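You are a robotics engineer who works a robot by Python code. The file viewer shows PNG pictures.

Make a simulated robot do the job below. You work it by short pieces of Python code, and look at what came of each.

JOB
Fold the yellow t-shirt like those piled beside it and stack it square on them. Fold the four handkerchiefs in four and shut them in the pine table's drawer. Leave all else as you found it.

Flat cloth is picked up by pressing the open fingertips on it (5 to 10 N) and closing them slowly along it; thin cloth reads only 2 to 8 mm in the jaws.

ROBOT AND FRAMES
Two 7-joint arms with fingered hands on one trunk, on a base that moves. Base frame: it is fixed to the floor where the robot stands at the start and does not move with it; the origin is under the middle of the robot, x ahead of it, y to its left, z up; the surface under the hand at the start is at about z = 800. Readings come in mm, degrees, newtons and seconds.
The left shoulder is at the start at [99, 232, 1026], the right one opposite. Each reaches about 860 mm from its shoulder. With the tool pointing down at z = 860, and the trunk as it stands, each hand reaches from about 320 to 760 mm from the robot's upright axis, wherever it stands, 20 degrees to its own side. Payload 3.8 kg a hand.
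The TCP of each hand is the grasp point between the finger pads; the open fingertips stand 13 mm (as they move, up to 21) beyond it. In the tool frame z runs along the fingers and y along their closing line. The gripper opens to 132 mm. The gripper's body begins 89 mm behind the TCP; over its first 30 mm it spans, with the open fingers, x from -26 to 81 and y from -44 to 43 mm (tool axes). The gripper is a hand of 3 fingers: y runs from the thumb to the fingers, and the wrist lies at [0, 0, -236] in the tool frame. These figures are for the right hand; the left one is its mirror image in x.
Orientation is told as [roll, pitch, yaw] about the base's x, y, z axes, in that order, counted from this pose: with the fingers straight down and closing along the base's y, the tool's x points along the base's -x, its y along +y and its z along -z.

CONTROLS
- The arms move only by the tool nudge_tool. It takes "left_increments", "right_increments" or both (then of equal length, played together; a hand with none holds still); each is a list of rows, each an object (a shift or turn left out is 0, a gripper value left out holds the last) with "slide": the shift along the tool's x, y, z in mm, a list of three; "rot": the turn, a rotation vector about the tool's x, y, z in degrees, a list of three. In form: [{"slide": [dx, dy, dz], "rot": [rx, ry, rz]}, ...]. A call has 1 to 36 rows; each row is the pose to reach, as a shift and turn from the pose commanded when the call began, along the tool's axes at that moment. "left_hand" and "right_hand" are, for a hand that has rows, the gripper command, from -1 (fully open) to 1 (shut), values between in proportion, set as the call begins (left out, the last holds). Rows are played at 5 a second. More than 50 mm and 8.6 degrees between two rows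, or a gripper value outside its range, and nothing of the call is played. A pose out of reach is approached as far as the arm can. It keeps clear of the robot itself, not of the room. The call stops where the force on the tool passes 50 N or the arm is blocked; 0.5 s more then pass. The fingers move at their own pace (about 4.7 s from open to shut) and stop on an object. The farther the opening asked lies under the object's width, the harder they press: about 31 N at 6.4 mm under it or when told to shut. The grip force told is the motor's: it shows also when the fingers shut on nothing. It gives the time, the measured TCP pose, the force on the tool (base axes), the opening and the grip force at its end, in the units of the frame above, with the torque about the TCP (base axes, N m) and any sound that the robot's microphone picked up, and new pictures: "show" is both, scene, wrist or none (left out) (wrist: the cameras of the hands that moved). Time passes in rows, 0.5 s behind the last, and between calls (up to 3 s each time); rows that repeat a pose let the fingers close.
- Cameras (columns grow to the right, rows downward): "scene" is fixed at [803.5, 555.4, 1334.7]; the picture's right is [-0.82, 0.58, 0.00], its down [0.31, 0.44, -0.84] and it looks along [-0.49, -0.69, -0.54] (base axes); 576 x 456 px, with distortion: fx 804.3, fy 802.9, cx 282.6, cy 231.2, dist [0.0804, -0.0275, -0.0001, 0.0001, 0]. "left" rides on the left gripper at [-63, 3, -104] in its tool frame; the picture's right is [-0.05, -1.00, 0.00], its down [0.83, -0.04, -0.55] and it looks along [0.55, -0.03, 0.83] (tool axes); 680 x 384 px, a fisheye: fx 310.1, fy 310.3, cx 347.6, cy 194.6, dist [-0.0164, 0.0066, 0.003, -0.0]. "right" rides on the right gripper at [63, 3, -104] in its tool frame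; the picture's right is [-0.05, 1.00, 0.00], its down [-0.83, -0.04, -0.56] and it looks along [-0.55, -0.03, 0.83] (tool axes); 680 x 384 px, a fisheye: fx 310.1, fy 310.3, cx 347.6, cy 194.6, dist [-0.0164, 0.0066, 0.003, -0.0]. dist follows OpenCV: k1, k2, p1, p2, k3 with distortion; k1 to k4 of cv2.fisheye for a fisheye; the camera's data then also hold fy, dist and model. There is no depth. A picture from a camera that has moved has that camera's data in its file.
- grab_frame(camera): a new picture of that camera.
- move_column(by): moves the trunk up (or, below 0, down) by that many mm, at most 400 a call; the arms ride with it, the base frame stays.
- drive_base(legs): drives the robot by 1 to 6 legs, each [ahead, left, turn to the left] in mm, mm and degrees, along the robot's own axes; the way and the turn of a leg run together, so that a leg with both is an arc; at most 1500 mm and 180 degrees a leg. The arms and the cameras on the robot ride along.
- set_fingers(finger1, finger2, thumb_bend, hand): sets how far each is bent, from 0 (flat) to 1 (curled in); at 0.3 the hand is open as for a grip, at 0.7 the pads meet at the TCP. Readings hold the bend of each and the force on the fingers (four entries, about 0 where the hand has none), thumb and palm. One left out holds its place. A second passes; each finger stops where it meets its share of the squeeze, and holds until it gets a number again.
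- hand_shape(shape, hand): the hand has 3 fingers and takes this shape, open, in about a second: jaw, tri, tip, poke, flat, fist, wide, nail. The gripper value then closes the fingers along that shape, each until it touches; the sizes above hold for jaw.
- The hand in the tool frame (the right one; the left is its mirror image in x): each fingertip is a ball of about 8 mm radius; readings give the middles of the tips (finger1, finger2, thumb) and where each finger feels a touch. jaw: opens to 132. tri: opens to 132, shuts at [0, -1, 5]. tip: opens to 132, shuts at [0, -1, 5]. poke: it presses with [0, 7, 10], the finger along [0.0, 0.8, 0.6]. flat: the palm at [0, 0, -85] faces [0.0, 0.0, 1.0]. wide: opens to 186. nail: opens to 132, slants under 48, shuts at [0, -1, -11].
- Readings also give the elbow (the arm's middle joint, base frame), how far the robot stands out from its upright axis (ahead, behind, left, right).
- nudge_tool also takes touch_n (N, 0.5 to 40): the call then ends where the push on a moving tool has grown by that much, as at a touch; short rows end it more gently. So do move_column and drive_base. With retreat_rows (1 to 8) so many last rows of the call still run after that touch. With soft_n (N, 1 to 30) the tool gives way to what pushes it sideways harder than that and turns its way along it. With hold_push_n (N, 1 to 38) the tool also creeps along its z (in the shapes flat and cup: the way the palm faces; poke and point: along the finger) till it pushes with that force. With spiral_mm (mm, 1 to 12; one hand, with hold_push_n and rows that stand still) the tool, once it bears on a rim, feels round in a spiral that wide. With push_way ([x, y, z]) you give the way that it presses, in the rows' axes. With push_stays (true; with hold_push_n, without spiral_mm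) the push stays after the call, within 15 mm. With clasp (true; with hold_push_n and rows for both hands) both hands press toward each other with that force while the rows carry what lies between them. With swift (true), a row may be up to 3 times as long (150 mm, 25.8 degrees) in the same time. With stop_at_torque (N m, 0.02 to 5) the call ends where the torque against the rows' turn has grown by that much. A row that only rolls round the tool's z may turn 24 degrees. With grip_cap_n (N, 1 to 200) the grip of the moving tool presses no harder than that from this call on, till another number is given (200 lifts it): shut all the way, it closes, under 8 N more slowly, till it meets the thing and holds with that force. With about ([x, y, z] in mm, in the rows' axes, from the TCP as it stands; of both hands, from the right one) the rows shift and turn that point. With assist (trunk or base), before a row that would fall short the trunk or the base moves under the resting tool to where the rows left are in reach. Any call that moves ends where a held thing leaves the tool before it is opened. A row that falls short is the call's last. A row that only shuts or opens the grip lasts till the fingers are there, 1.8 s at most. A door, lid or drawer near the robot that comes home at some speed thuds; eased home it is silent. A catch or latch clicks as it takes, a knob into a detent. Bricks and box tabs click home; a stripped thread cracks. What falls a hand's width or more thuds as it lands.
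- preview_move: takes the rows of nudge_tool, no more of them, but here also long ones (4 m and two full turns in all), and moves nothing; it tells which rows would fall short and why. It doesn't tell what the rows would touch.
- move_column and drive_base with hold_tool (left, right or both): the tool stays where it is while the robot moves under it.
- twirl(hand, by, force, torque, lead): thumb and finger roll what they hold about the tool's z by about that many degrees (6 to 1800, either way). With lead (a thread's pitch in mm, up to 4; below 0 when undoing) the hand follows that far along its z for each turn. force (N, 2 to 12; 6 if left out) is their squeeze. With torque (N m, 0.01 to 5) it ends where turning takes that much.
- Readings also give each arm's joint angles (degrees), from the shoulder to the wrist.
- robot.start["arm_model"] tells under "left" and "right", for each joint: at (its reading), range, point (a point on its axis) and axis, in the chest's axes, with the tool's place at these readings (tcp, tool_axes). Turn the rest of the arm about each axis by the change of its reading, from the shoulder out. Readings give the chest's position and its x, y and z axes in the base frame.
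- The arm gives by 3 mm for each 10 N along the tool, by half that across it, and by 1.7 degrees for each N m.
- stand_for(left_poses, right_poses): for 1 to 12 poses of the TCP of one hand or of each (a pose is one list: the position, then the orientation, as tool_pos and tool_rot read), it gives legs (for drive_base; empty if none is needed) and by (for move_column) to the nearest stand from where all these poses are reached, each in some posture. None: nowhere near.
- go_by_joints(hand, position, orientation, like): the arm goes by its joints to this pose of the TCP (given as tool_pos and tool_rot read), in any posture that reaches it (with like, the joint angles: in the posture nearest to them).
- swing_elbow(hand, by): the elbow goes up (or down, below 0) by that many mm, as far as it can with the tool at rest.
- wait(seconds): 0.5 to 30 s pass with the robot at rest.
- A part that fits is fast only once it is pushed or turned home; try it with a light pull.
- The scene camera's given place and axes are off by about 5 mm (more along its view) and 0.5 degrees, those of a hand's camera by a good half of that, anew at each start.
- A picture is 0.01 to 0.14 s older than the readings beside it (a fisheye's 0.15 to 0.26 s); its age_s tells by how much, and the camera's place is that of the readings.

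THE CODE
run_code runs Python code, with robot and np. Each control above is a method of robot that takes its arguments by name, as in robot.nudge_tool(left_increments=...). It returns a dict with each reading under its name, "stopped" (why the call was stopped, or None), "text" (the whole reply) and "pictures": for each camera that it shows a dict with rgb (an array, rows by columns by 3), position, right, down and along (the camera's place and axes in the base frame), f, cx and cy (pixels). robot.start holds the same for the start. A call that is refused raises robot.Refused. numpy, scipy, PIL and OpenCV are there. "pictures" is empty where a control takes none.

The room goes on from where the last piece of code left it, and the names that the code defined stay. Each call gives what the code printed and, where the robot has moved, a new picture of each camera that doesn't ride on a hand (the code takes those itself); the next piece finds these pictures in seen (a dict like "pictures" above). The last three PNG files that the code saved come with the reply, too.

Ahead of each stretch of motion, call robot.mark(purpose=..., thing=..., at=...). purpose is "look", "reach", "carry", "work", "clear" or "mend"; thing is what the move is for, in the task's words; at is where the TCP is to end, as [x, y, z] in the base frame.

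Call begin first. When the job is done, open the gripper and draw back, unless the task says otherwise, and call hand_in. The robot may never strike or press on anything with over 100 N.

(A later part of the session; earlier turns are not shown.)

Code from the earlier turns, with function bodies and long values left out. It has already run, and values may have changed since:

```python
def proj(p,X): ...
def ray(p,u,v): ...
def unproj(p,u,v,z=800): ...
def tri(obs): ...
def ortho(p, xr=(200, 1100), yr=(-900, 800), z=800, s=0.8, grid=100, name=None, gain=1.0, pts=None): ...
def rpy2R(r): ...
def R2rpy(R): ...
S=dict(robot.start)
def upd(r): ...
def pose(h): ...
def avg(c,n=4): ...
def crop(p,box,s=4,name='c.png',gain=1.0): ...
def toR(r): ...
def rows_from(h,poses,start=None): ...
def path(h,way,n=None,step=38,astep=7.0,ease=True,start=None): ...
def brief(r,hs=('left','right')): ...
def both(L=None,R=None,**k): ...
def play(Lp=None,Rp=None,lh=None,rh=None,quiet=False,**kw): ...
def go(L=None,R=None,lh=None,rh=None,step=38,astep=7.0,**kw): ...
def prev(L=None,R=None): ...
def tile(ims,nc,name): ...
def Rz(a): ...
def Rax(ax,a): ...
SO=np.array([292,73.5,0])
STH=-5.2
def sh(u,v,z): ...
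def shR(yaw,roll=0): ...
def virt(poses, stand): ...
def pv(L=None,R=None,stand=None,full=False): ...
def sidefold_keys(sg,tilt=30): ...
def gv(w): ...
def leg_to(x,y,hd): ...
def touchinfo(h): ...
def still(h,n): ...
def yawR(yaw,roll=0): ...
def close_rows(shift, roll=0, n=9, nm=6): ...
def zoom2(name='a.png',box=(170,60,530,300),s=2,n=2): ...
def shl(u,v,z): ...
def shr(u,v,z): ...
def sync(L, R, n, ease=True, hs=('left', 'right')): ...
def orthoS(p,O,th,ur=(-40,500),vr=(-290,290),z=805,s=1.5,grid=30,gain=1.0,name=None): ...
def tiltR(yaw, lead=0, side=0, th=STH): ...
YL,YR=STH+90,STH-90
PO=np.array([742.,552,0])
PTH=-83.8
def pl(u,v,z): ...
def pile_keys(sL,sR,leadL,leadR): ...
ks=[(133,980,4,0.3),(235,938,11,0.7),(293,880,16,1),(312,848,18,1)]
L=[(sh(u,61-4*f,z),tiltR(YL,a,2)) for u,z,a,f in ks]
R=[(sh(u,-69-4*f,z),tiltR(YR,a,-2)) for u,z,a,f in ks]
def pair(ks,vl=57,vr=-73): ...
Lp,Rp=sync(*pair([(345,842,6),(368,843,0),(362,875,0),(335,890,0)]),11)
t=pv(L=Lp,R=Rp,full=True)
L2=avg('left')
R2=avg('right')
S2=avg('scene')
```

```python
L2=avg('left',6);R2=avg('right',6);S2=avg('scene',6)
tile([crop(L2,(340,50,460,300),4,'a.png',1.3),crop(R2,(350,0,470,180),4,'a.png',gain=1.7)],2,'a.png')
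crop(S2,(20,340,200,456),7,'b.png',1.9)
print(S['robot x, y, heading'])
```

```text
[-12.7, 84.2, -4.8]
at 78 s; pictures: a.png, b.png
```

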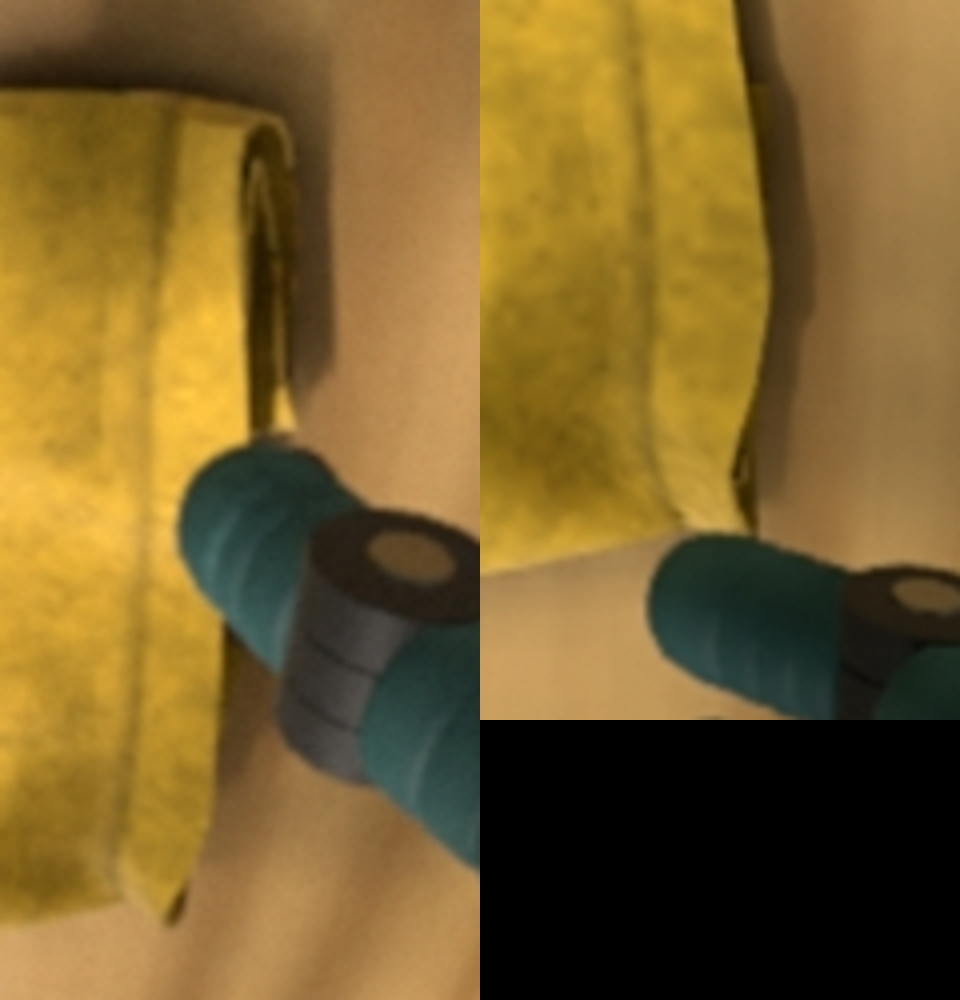

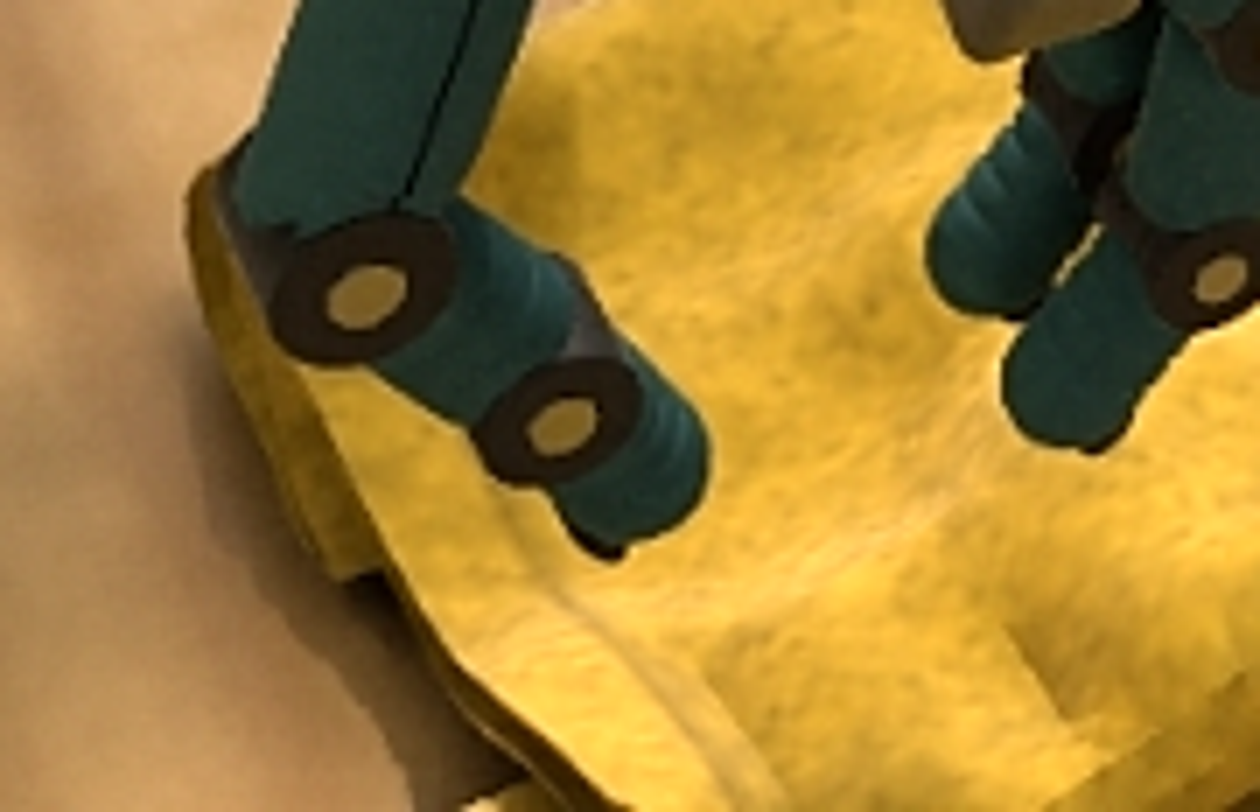

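```python
robot.mark(purpose='mend',thing='yellow t-shirt: draw the hem back level with the collar',at=[float(x) for x in sh(156,50,827)])
L=[(sh(215,54,872),tiltR(YL,0,2)),(sh(184,54,845),tiltR(YL,0,2)),(sh(183,54,827),tiltR(YL,0,2))]
R=[(sh(218,-68,872),tiltR(YR,0,-2)),(sh(189,-68,845),tiltR(YR,0,-2)),(sh(188,-68,829),tiltR(YR,0,-2))]
Lp,Rp=sync(L,R,9); t=pv(L=Lp,R=Rp,full=True)
r=play(Lp,Rp,lh=gv(14),rh=gv(14))
Lp,Rp=sync([(sh(160,50,827),tiltR(YL,0,2))],[(sh(161,-72,829),tiltR(YR,0,-2))],6)
r=play(Lp,Rp)
L2=avg('left',2);R2=avg('right',2);S2=avg('scene',3)
tile([orthoS(p,SO,STH,gain=g,s=1.7,z=812,vr=(-130,150),ur=(60,420),grid=20) for p,g in((L2,1),(R2,1.3),(S2,1.4))],3,'c.png')
crop(S2,(0,200,400,456),3,'b.png',1.5)
```

```text
None every row is in reach
t 79.9 stopped None
  left [478.7, 110.0, 826.4] [-0.1, 2.1, 85.1] F [0.3, -0.1, 1.0] w 14.3 gf 0.1 elb [406.0, 404.0, 1115.1] q [133.5, 57.4, -92.3, 107.8, -74.9, 76.4, 76.2]
  right [473.5, -11.1, 829.0] [0.3, 2.1, -95.1] F [-0.2, -0.1, 1.2] w 13.3 gf 0.0 elb [355.0, -291.0, 1109.9] q [132.7, 54.1, -90.2, 104.9, 104.6, -77.9, 77.4]
t 81.4 stopped None
  left [456.3, 109.2, 827.2] [-0.2, 2.1, 84.6] F [0.2, -0.1, 0.5] w 14.9 gf 0.0 elb [404.0, 407.0, 1118.1] q [134.0, 58.2, -91.8, 112.5, -75.4, 76.0, 79.8]
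  right [445.5, -12.9, 829.3] [0.0, 2.3, -95.1] F [0.4, 0.1, 1.1] w 13.6 gf 0.0 elb [348.9, -302.0, 1112.0] q [132.8, 56.3, -89.6, 111.3, 104.4, -77.3, 81.6]
at 84 s; pictures: scene, c.png, b.png
```

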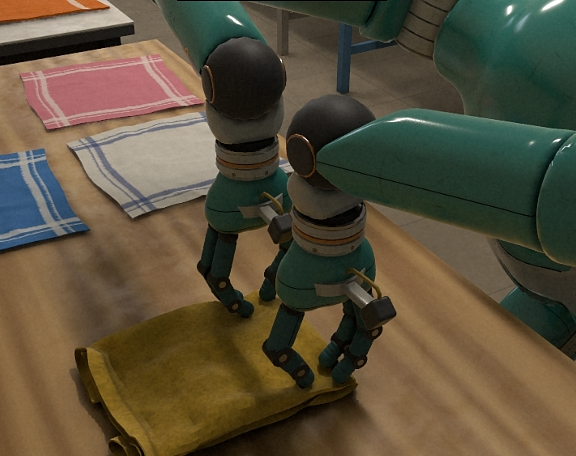

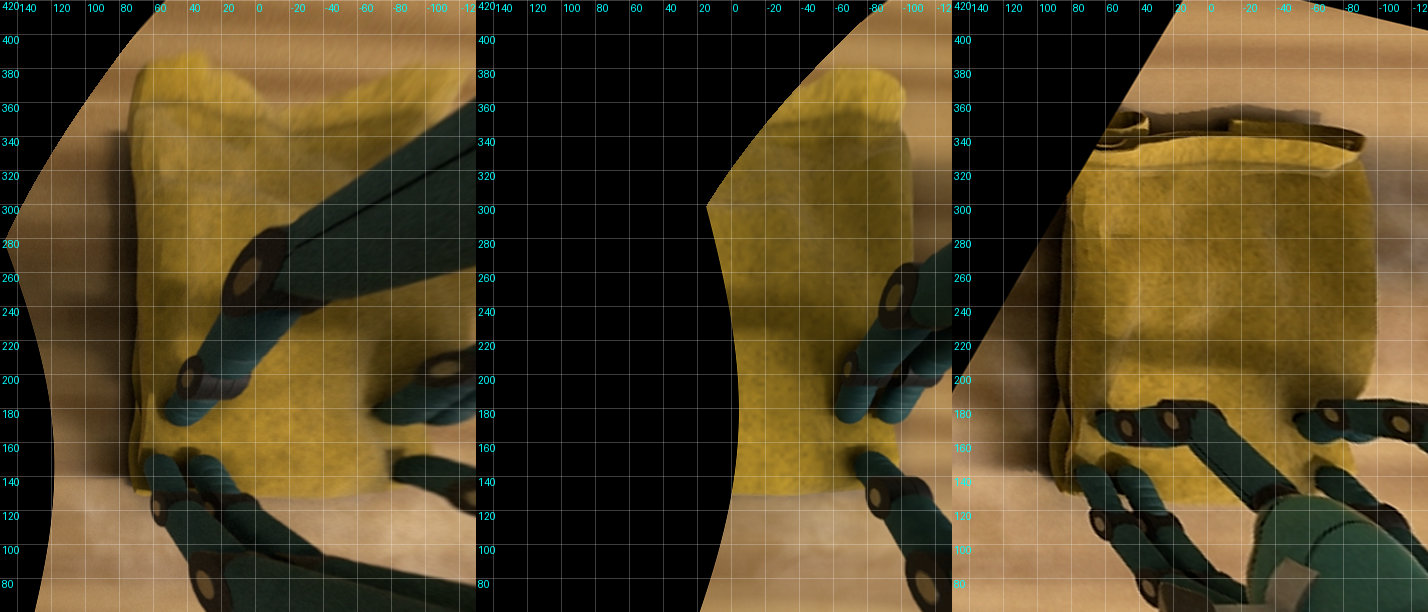

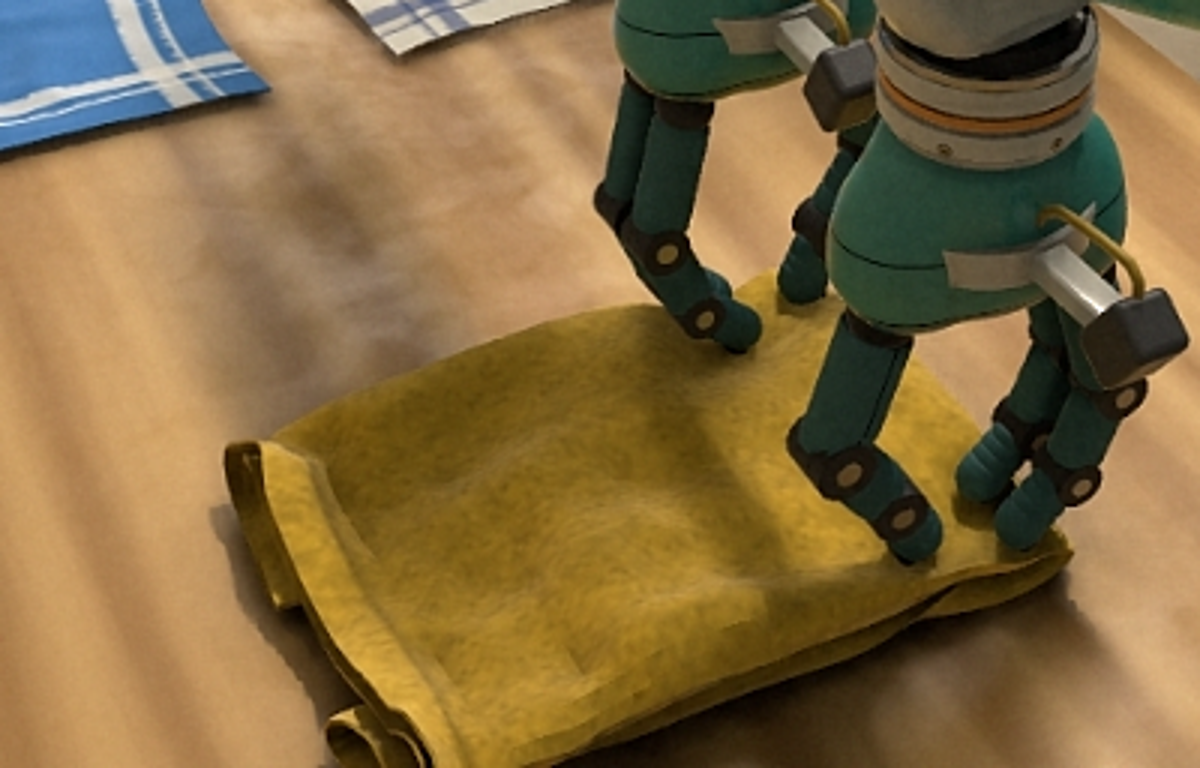

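```python
robot.mark(purpose='reach',thing='yellow t-shirt, collar end',at=[float(x) for x in sh(372,52,880)])
L=[(sh(165,50,862),tiltR(YL,0,2)),(sh(260,51,885),tiltR(YL,0,2)),(sh(372,52,880),tiltR(YL,0,2))]
R=[(sh(166,-72,862),tiltR(YR,0,-2)),(sh(260,-72,885),tiltR(YR,0,-2)),(sh(372,-72,880),tiltR(YR,0,-2))]
Lp,Rp=sync(L,R,11); t=pv(L=Lp,R=Rp,full=True)
r=play(Lp,Rp,lh=gv(64),rh=gv(64))
L2=avg('left',4);R2=avg('right',4);S2=avg('scene',4)
tile([orthoS(p,SO,STH,gain=g,s=1.7,z=812,vr=(-130,150),ur=(60,420),grid=20) for p,g in((L2,1),(R2,1.3),(S2,1.4))],3,'c.png')
tile([crop(L2,(130,30,430,330),2.4,'a.png',1.2),crop(R2,(130,0,430,300),2.4,'a.png',gain=1.6)],2,'a.png')
crop(S2,(0,250,380,456),3.6,'b.png',1.7)
```

```text
None every row is in reach
t 86.7 stopped None
  left [666.9, 90.9, 878.1] [0.3, 1.7, 84.6] F [0.1, 0.1, -0.3] w 63.5 gf 0.0 elb [427.2, 272.1, 1091.1] q [133.2, 33.3, -89.9, 41.3, -71.1, 92.0, 35.8]
  right [656.7, -31.9, 878.7] [-0.3, 2.0, -95.1] F [-0.1, -0.2, -0.4] w 64.2 gf 0.1 elb [388.9, -171.0, 1087.0] q [132.6, 31.4, -87.4, 39.3, 107.0, -92.9, 36.6]
at 87 s; pictures: scene, c.png, a.png, b.png
```

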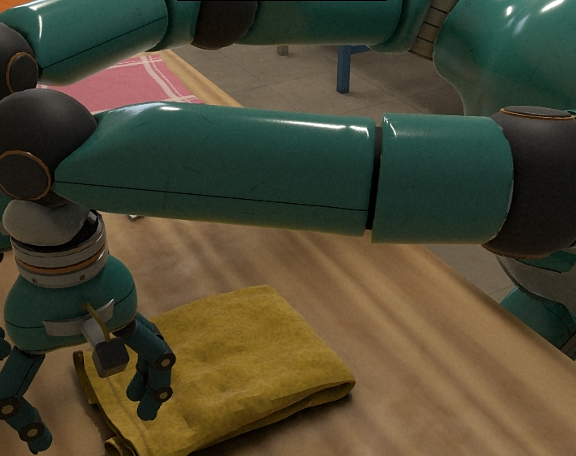

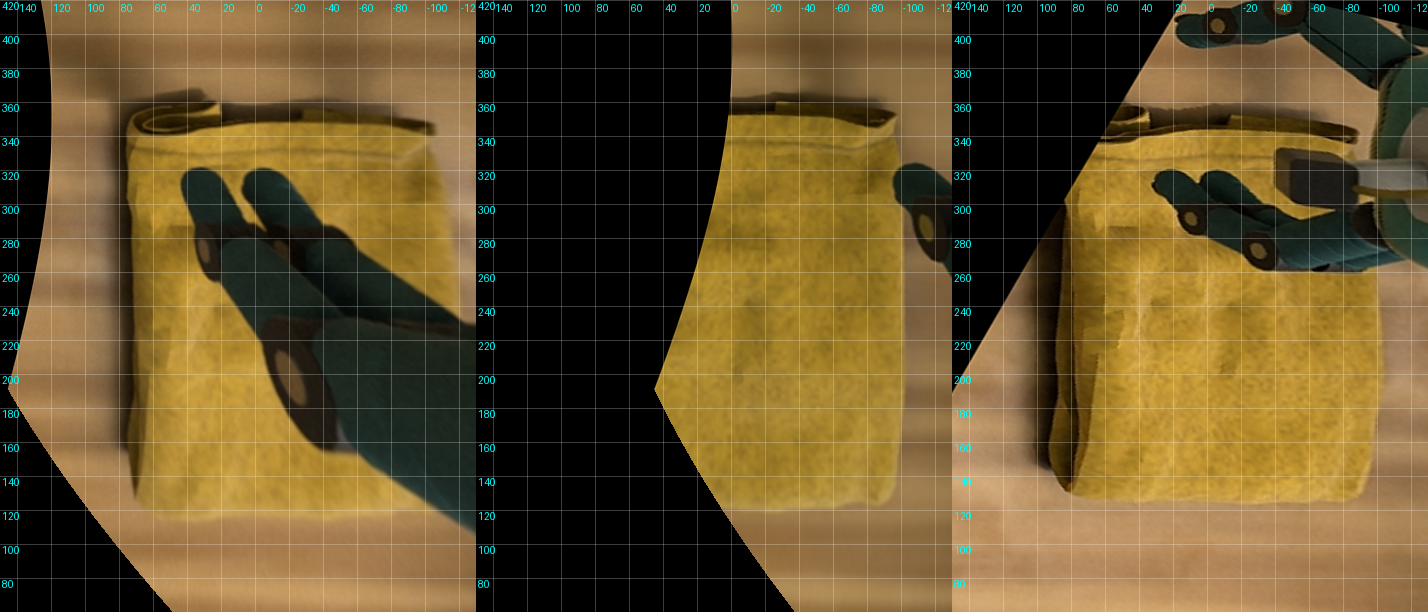

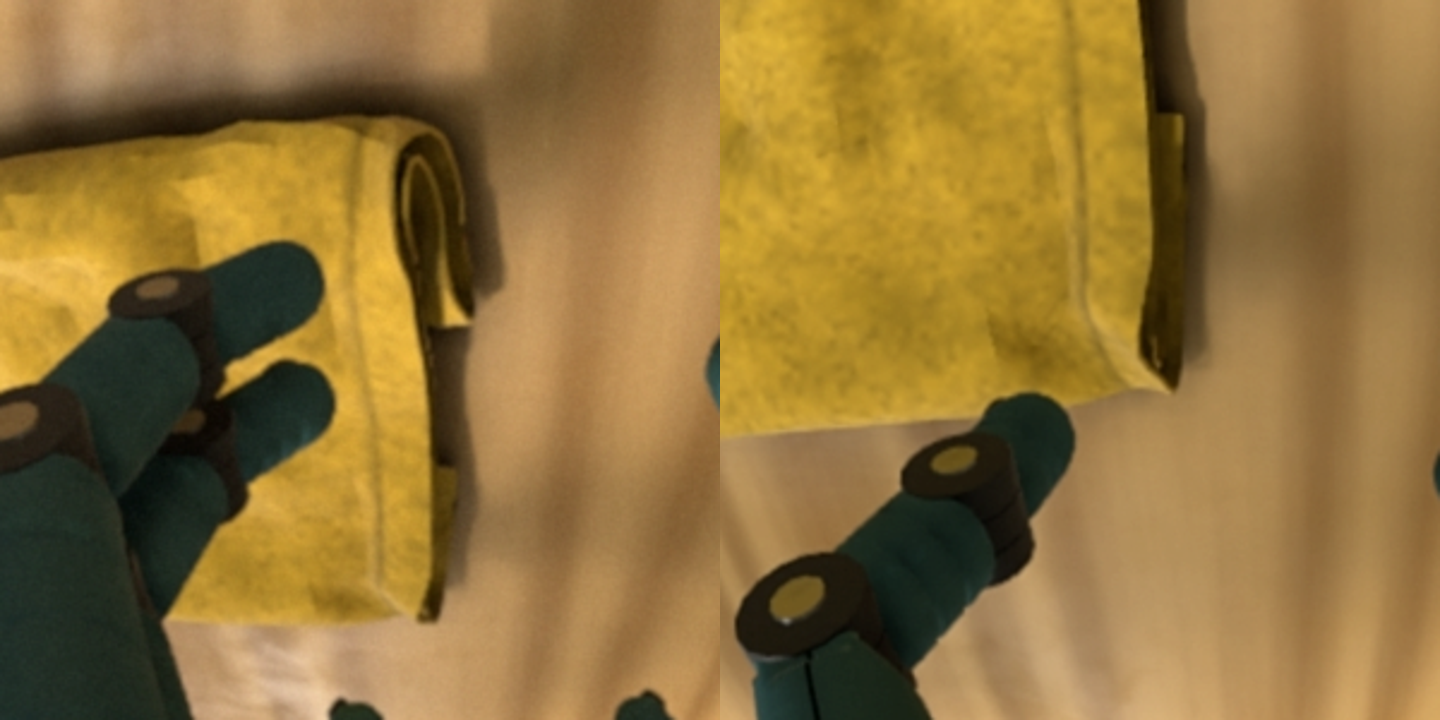

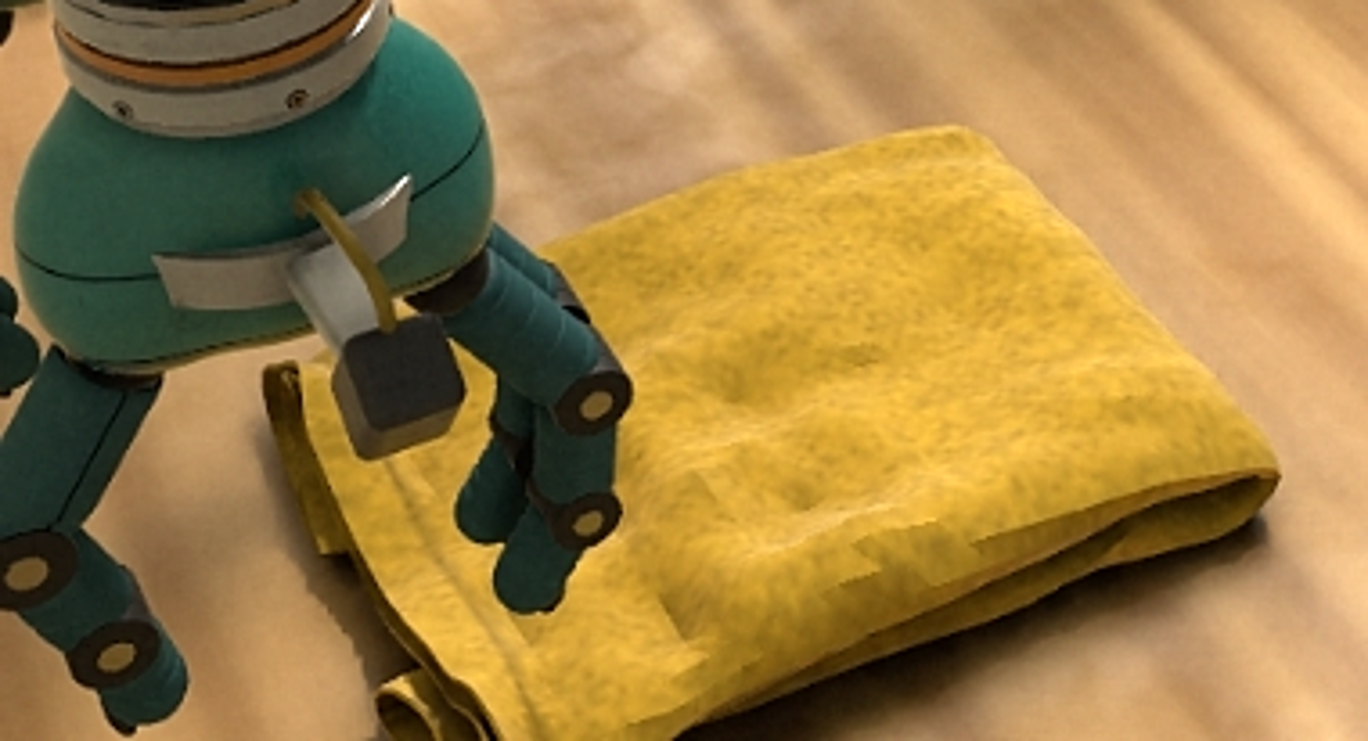

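```python
robot.mark(purpose='reach',thing='yellow t-shirt, collar end',at=[float(x) for x in sh(329,50,817)])
L=[(sh(335,50,850),tiltR(YL,3,1)),(sh(329,50,827),tiltR(YL,4,1))]
R=[(sh(333,-72,850),tiltR(YR,2.5,-1)),(sh(327,-72,828),tiltR(YR,3,-1))]
Lp,Rp=sync(L,R,5); t=pv(L=Lp,R=Rp,full=True)
r=play(Lp,Rp,quiet=True)
r=upd(robot.nudge_tool(left_increments=still('left',6),right_increments=still('right',6),hold_push_n=7)); brief(r)
touchinfo('left');touchinfo('right')
L3,R3=zoom2('a.png',box=(130,40,570,330),s=1.6)
```

```text
None every row is in reach
t 89.7 stopped None
  left [623.3, 93.2, 818.8] [4.1, 1.0, 85.1] F [1.0, 0.2, 7.5] w 63.5 gf 0.0 elb [432.1, 308.9, 1072.1] q [128.4, 39.0, -90.6, 58.7, -71.2, 87.3, 45.8]
  right [609.3, -28.0, 818.8] [-3.1, 0.7, -95.5] F [0.8, -0.1, 5.8] w 63.9 gf 0.0 elb [387.0, -216.0, 1072.2] q [128.4, 38.6, -89.7, 60.5, 107.3, -86.8, 48.8]
   left ff [0.0, 0.0, 0.0, 0.0, 0.0, 0.0] tips [[-12.1, 40.7, 5.0], [11.7, 39.8, 4.7], [-0.7, -41.2, 4.1]] M [0.0, 0.3, 0.0]
   right ff [0.0, 0.0, 0.1, 0.0, 0.0, 0.1] tips [[11.4, 40.6, 4.7], [-11.9, 40.4, 5.3], [0.2, -40.7, 4.0]] M [-0.04, 0.26, 0.01]
at 90 s; pictures: scene, a.png
```

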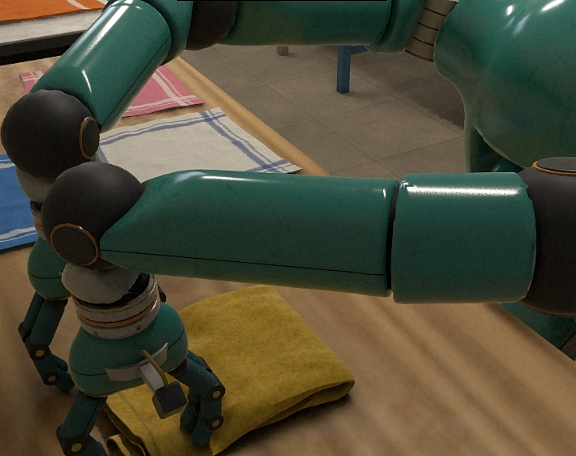

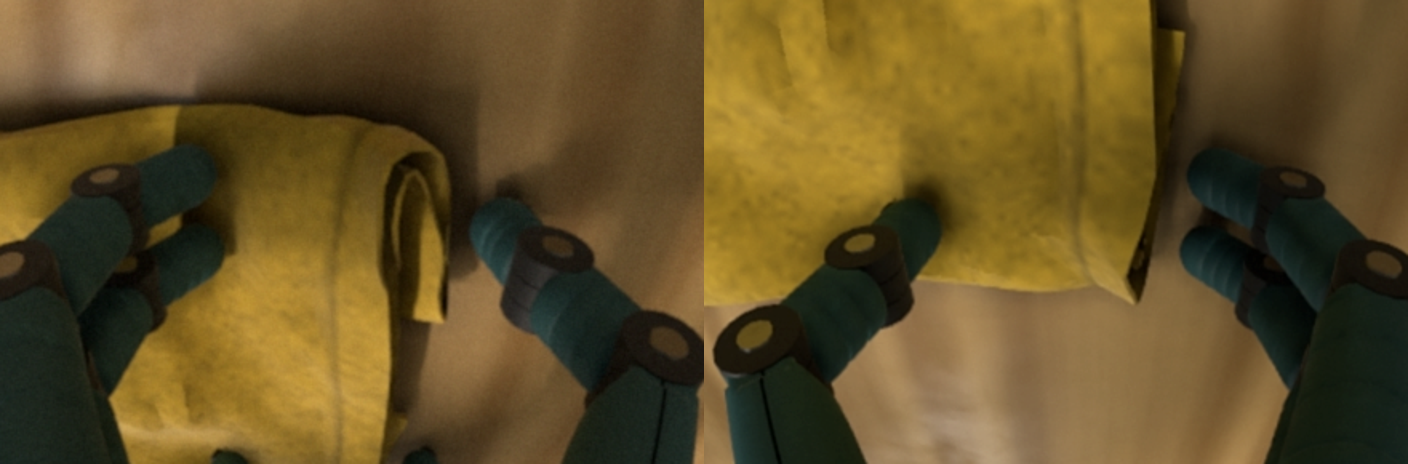

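```python
def close_rows2(shift,roll,n,nm):
    return [{'slide':[0,float(shift*min(1,(i+1)/nm)),0],'rot':[float(roll*min(1,(i+1.5)/nm)),0,0]} for i in range(n)]
robot.mark(purpose='work',thing='yellow t-shirt: pinch the collar end',at=[float(x) for x in sh(300,50,818)])
r=upd(robot.nudge_tool(left_increments=close_rows2(28,-8,14,10),right_increments=close_rows2(-28,6.5,14,10),left_hand=1,right_hand=1,hold_push_n=6)); brief(r)
touchinfo('left');touchinfo('right')
robot.mark(purpose='carry',thing='yellow t-shirt',at=[float(x) for x in pl(170,0,870)])
r=go(L=[(sh(292,50,875),tiltR(YL,0,2))],R=[(sh(290,-72,875),tiltR(YR,0,-2))],step=14)
L3,R3=zoom2('a.png',box=(130,20,570,384),s=1.6)
S2=avg('scene',3); crop(S2,(0,230,380,456),3.6,'b.png',1.7)
```

```text
t 93.2 stopped None
  left [595.2, 95.4, 819.5] [12.0, 0.9, 85.0] F [-0.9, 0.0, 6.4] w 7.4 gf 31.3 elb [433.0, 305.0, 1066.0] q [127.6, 38.1, -89.6, 56.9, -66.6, 93.4, 45.0]
  right [582.8, -24.9, 819.8] [-9.3, 0.7, -95.5] F [1.6, 0.3, 5.7] w 3.4 gf 22.1 elb [388.1, -217.0, 1067.9] q [127.5, 38.7, -88.2, 61.0, 110.8, -91.3, 49.3]
   left ff [0.2, 0.1, 0.0, 0.0, 0.0, 0.0] tips [[-12.4, 11.3, 5.1], [11.7, 11.6, 5.5], [-0.3, -12.8, 3.6]] M [0.01, 0.06, -0.01]
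   right ff [0.0, 0.0, 0.0, 0.0, 0.1, 0.0] tips [[12.2, 7.9, 6.8], [-12.2, 5.6, 7.1], [0.1, -21.4, 5.0]] M [-0.05, 0.06, 0.01]
t 95.0 stopped None
  left [587.6, 97.4, 872.7] [-0.1, 1.9, 84.8] F [-0.6, -0.8, -0.2] w 7.8 gf 31.1 elb [420.0, 352.8, 1109.1] q [133.4, 48.1, -88.2, 76.7, -71.9, 86.7, 56.1]
  right [573.7, -24.8, 871.6] [-0.1, 1.8, -95.3] F [0.0, 0.9, -0.4] w 4.7 gf 31.6 elb [370.9, -252.9, 1102.9] q [132.3, 46.6, -86.0, 76.4, 106.7, -87.9, 58.3]
at 95 s; pictures: scene, a.png, b.png
```

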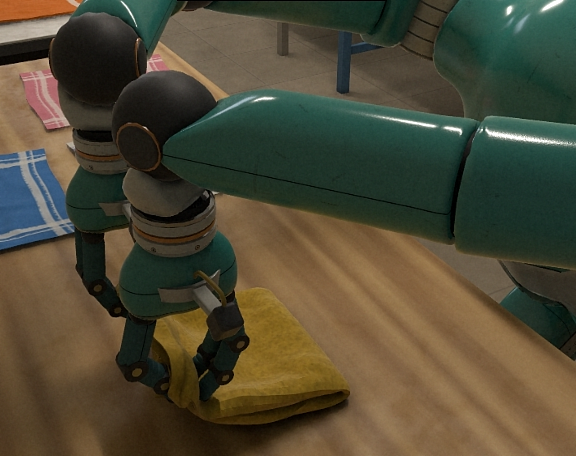

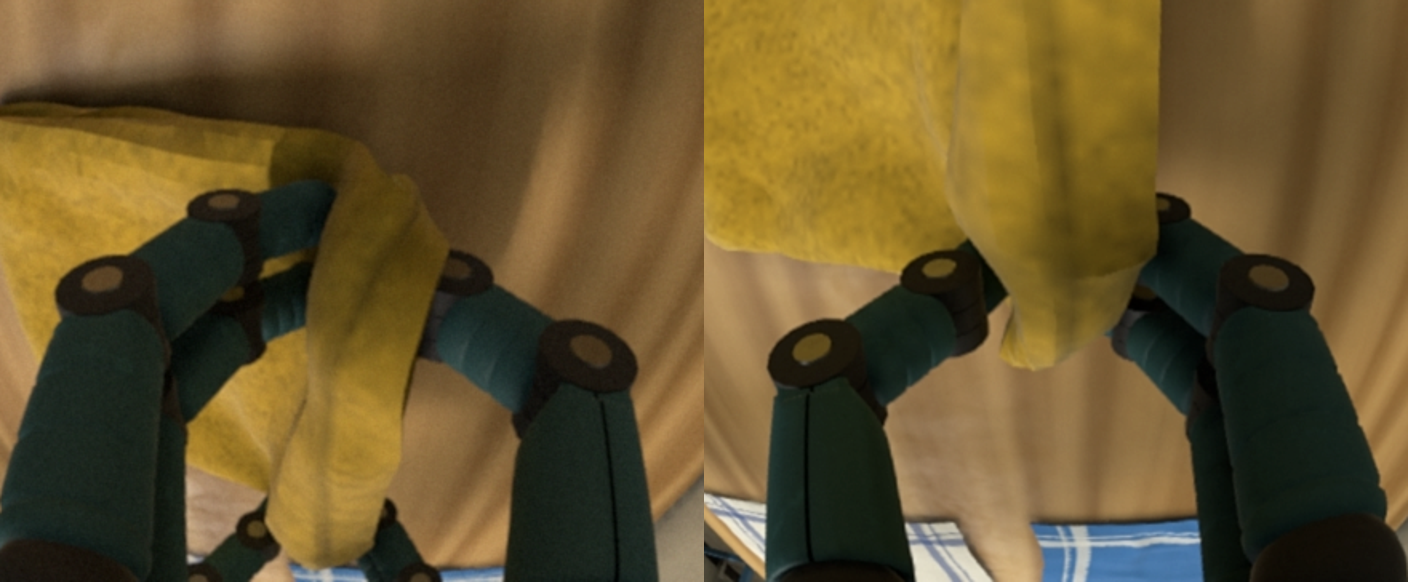

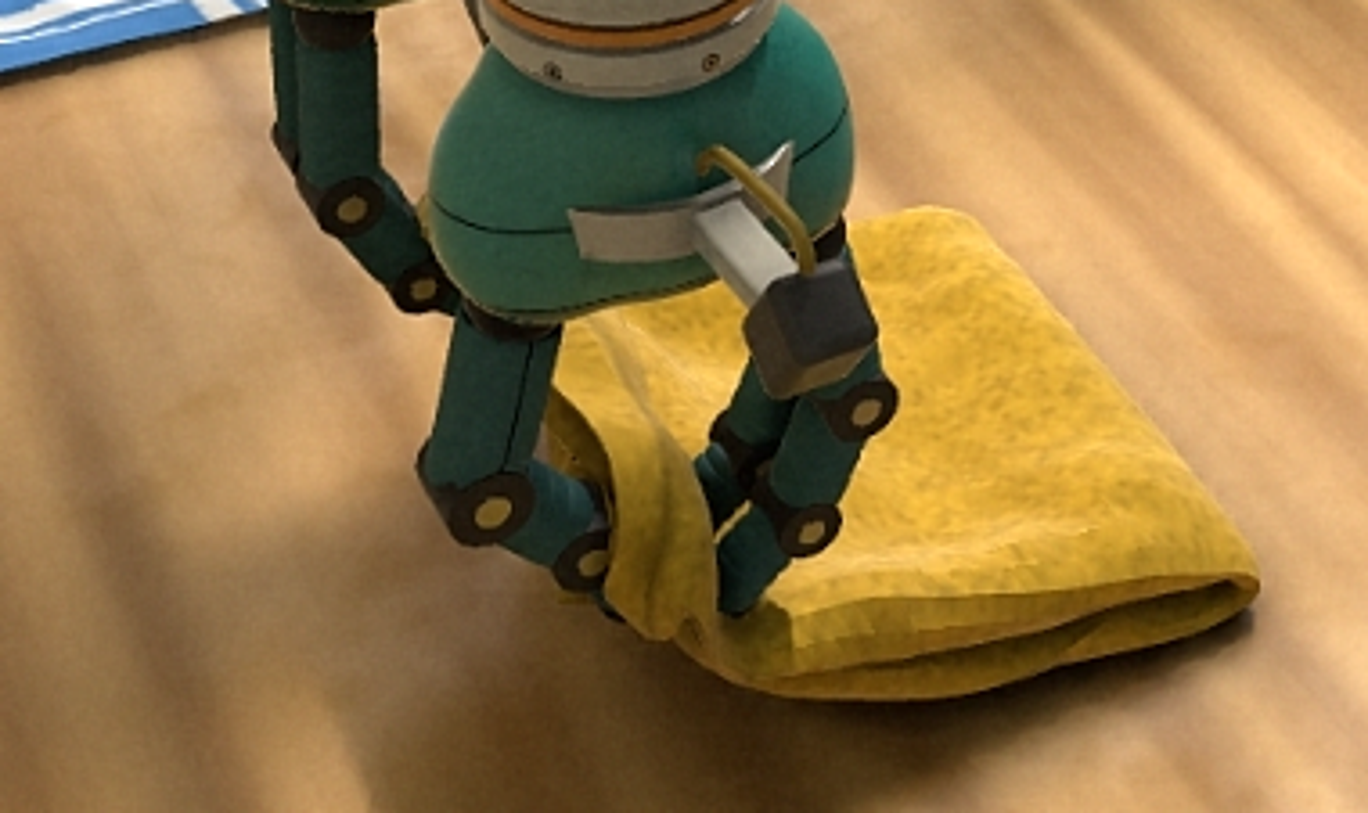

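```python
from scipy.optimize import minimize
def shoulder(st,h):
    return np.array([st[0],st[1],0])+Rz(st[2])@np.array([99,232 if h=='left' else -232,1026.])
def wrist(p,R): return np.asarray(p)-236*toR(R)[:,2]
for h in('left','right'): print(np.linalg.norm(wrist(*pose(h))-shoulder(S['robot x, y, heading'],h)),S[h+'_joint angles'][3])
KS=[(10,1035),(80,985),(140,925),(168,872),(215,868)]
def minside(st,h,u,z,lead,lim=606):
    v=-61 if h=='left' else 61; yaw=186.2 if h=='left' else 6.2
    for s in range(0,70):
        if np.linalg.norm(wrist(pl(u,v,z),tiltR(yaw,lead,-s,PTH))-shoulder(st,h))<lim: return s
    return 99
for y in (200,240,280,320,360):
  for hd in (10,20,30,40):
    st=(208+0.095*y-185,y,hd)
    print(np.round(st),'L',[minside(st,'left',u,z,l) for (u,z),l in zip(KS,(15,18,20,20,8))],'R',[minside(st,'right',u,z,l) for (u,z),l in zip(KS,(42,40,35,30,15))])
```

```text
529.5359302670593 76.7
527.9340693753012 76.4
[ 42. 200.  10.] L [8, 6, 6, 7, 7] R [99, 46, 34, 31, 32]
[ 42. 200.  20.] L [18, 17, 17, 18, 18] R [47, 28, 20, 18, 19]
[ 42. 200.  30.] L [28, 27, 28, 29, 29] R [28, 16, 10, 7, 9]
[ 42. 200.  40.] L [38, 37, 38, 40, 41] R [15, 6, 1, 0, 0]
[ 46. 240.  10.] L [7, 7, 8, 9, 9] R [59, 35, 27, 25, 25]
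[ 46. 240.  20.] L [17, 17, 19, 20, 20] R [34, 21, 15, 13, 14]
[ 46. 240.  30.] L [27, 27, 29, 31, 32] R [20, 10, 5, 3, 4]
[ 46. 240.  40.] L [37, 37, 40, 42, 43] R [9, 1, 0, 0, 0]
[ 50. 280.  10.] L [7, 8, 10, 11, 12] R [41, 28, 21, 19, 20]
[ 50. 280.  20.] L [17, 18, 21, 23, 23] R [25, 16, 10, 9, 10]
[ 50. 280.  30.] L [27, 28, 32, 34, 35] R [13, 6, 1, 0, 0]
[ 50. 280.  40.] L [37, 38, 42, 45, 47] R [4, 0, 0, 0, 0]
[ 53. 320.  10.] L [7, 9, 13, 15, 15] R [31, 22, 17, 15, 16]
[ 53. 320.  20.] L [18, 20, 24, 27, 27] R [19, 11, 7, 5, 6]
[ 53. 320.  30.] L [27, 30, 35, 38, 39] R [8, 2, 0, 0, 0]
[ 53. 320.  40.] L [37, 40, 45, 49, 52] R [0, 0, 0, 0, 0]
[ 57. 360.  10.] L [8, 12, 17, 20, 20] R [25, 17, 13, 12, 13]
[ 57. 360.  20.] L [19, 23, 28, 31, 33] R [14, 7, 4, 2, 3]
[ 57. 360.  30.] L [29, 33, 39, 43, 45] R [4, 0, 0, 0, 0]
[ 57. 360.  40.] L [38, 42, 49, 54, 60] R [0, 0, 0, 0, 0]
at 95 s; pictures: none, as the robot has not moved
```

```python
ST2=(48,335,20)
def packpair(c,phi,leadL,leadR,sL,sR,half=61):
    v=Rz(phi)@np.array([0,1,0]); c=np.asarray(c,float)
    return (c+half*v,tiltR(phi+90,-leadL,sL,phi)),(c-half*v,tiltR(phi-90,-leadR,sR,phi))
def pilepair(u,z,leadL,leadR,sL,sR,v=0): return packpair(pl(u,v,z),PTH+180,leadL,leadR,sL,sR)
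K0=pilepair(12,1050,15,42,24,20)
K0v=virt(list(K0),ST2)
cv_=(K0v[0][0]+K0v[1][0])/2; print(cv_)
phiv=PTH+180-(ST2[2]-S['robot x, y, heading'][2])
ks=[packpair(sh(250,-11,950),STH,6,6,2,-2),packpair(sh(195,-11,1030),STH+3,12,12,2,-2),packpair((590,20,1052),32,14,26,10,6),packpair(cv_,phiv,15,42,24,20)]
lay=[pilepair(10,1020,16,41,24,18),pilepair(80,985,18,40,25,14),pilepair(140,925,20,35,27,10),pilepair(168,872,20,30,29,8),pilepair(215,868,8,15,30,8)]
layv=[virt(list(k),ST2) for k in lay]
allk=ks+layv
t=pv(L=[k[0] for k in allk],R=[k[1] for k in allk],full=True)
Lp,Rp=sync([k[0] for k in ks],[k[1] for k in ks],26)
t=pv(L=Lp,R=Rp,full=True)
print([round(np.linalg.norm(a[0]-b[0])) for a,b in zip(Lp,Rp)])
```

```text
[ 704.49116028  -21.2852533  1050.        ]
None every row is in reach
None every row is in reach
[123, 123, 122, 122, 122, 122, 122, 122, 122, 122, 121, 119, 119, 120, 121, 122, 122, 122, 122, 121, 121, 121, 121, 121, 122, 122]
at 95 s; pictures: scene
```

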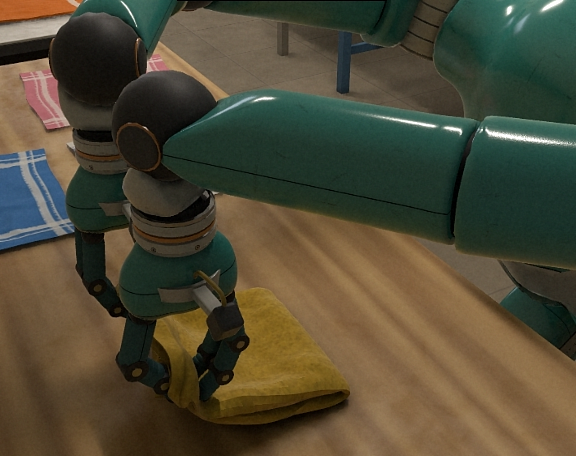

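```python
r=play(Lp,Rp)
L3,R3=zoom2('a.png',box=(0,0,680,384),s=1.1)
S2=avg('scene',3); crop(S2,(0,0,400,456),2.2,'b.png',1.6)
print(S['chest position'])
```

```text
t 100.8 stopped None
  left [646.9, -1.3, 1049.6] [-15.9, 23.4, 155.3] F [0.1, 0.3, -0.7] w 7.4 gf 31.3 elb [374.0, 220.1, 1194.9] q [154.3, 27.0, -95.4, 50.9, -81.4, 89.4, 127.3]
  right [762.2, -40.5, 1049.7] [44.2, -14.6, -32.5] F [-0.4, 0.1, 0.0] w 4.3 gf 30.7 elb [372.0, -244.9, 1109.1] q [131.8, 45.1, -66.0, 44.0, 103.9, -66.8, -39.2]
[45.6, 76.6, 1012.6]
at 102 s; pictures: scene, a.png, b.png
```

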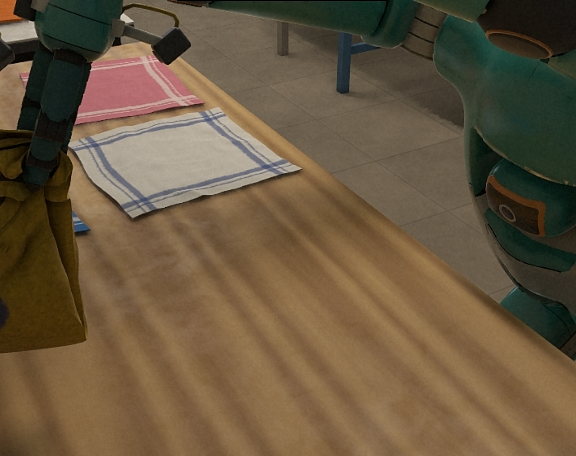

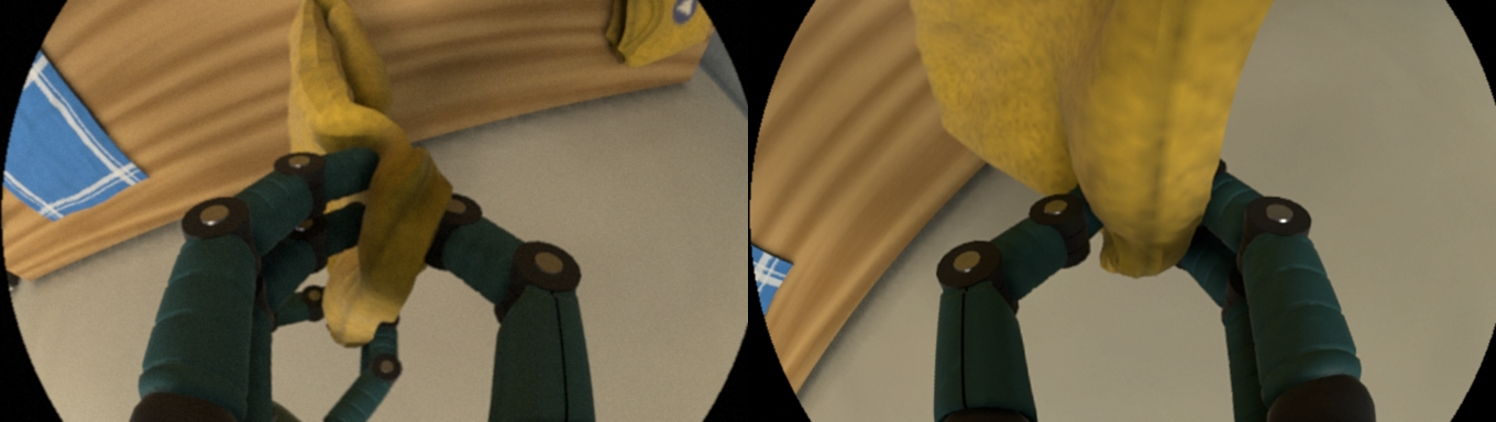

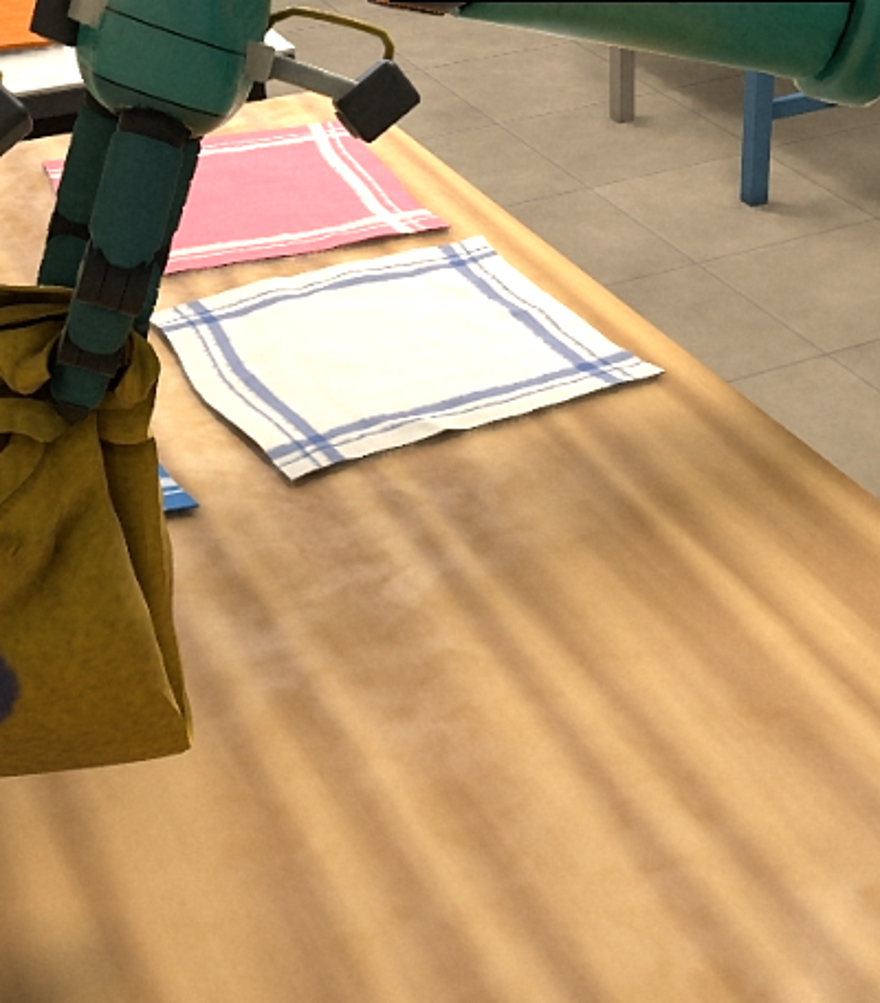

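```python
d=ray(S2,86,340); q=np.array([621,7]); t_=(q-S2['position'][:2])@d[:2]/(d[:2]@d[:2]); print('bottom corner',S2['position']+t_*d)
lg=leg_to(*ST2); print(lg)
r=upd(robot.drive_base(legs=[lg])); brief(r); print(S['robot x, y, heading']); print([l for l in r['text'].split('\n') if not l.startswith(('left','right'))])
L3,R3=zoom2('a.png',box=(0,0,680,384),s=1.1,n=3)
tile([orthoS(p,PO,PTH,gain=g,s=1.8,z=832,vr=(-180,180),ur=(-80,300),grid=20) for p,g in((L3,1),(R3,1.3))],2,'c.png')
```

```text
bottom corner [627.70055558   4.86036486 863.0527392 ]
[94.06930408977374, 242.45716747014973, 24.8]
t 104.9 stopped None
  left [683.0, 525.9, 1049.8] [-16.2, 23.0, 179.5] F [0.1, 0.3, -0.7] w 7.4 gf 30.9 elb [343.1, 611.9, 1194.8] q [154.3, 26.6, -95.4, 50.2, -81.3, 89.8, 126.5]
  right [804.8, 537.7, 1049.8] [44.2, -14.5, -7.6] F [-0.8, -0.3, -0.2] w 4.0 gf 31.1 elb [535.0, 191.0, 1109.0] q [131.8, 44.9, -65.8, 43.3, 104.2, -67.1, -40.1]
[52.1, 332.9, 19.9]
['time: 104.9', 'trunk travel left (down, up): [-312.0, 170.0]', 'robot x, y, heading: [52.1, 332.9, 19.9]', 'stands out: [800.0, 290.0, 300.0, 360.0]', 'chest position: [103.9, 346.3, 1012.5]', 'chest axes: [[0.7999, 0.287, -0.527], [-0.3374, 0.9414, 0.0006], [0.4963, 0.1773, 0.8498]]']
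at 105 s; pictures: scene, a.png, c.png
```

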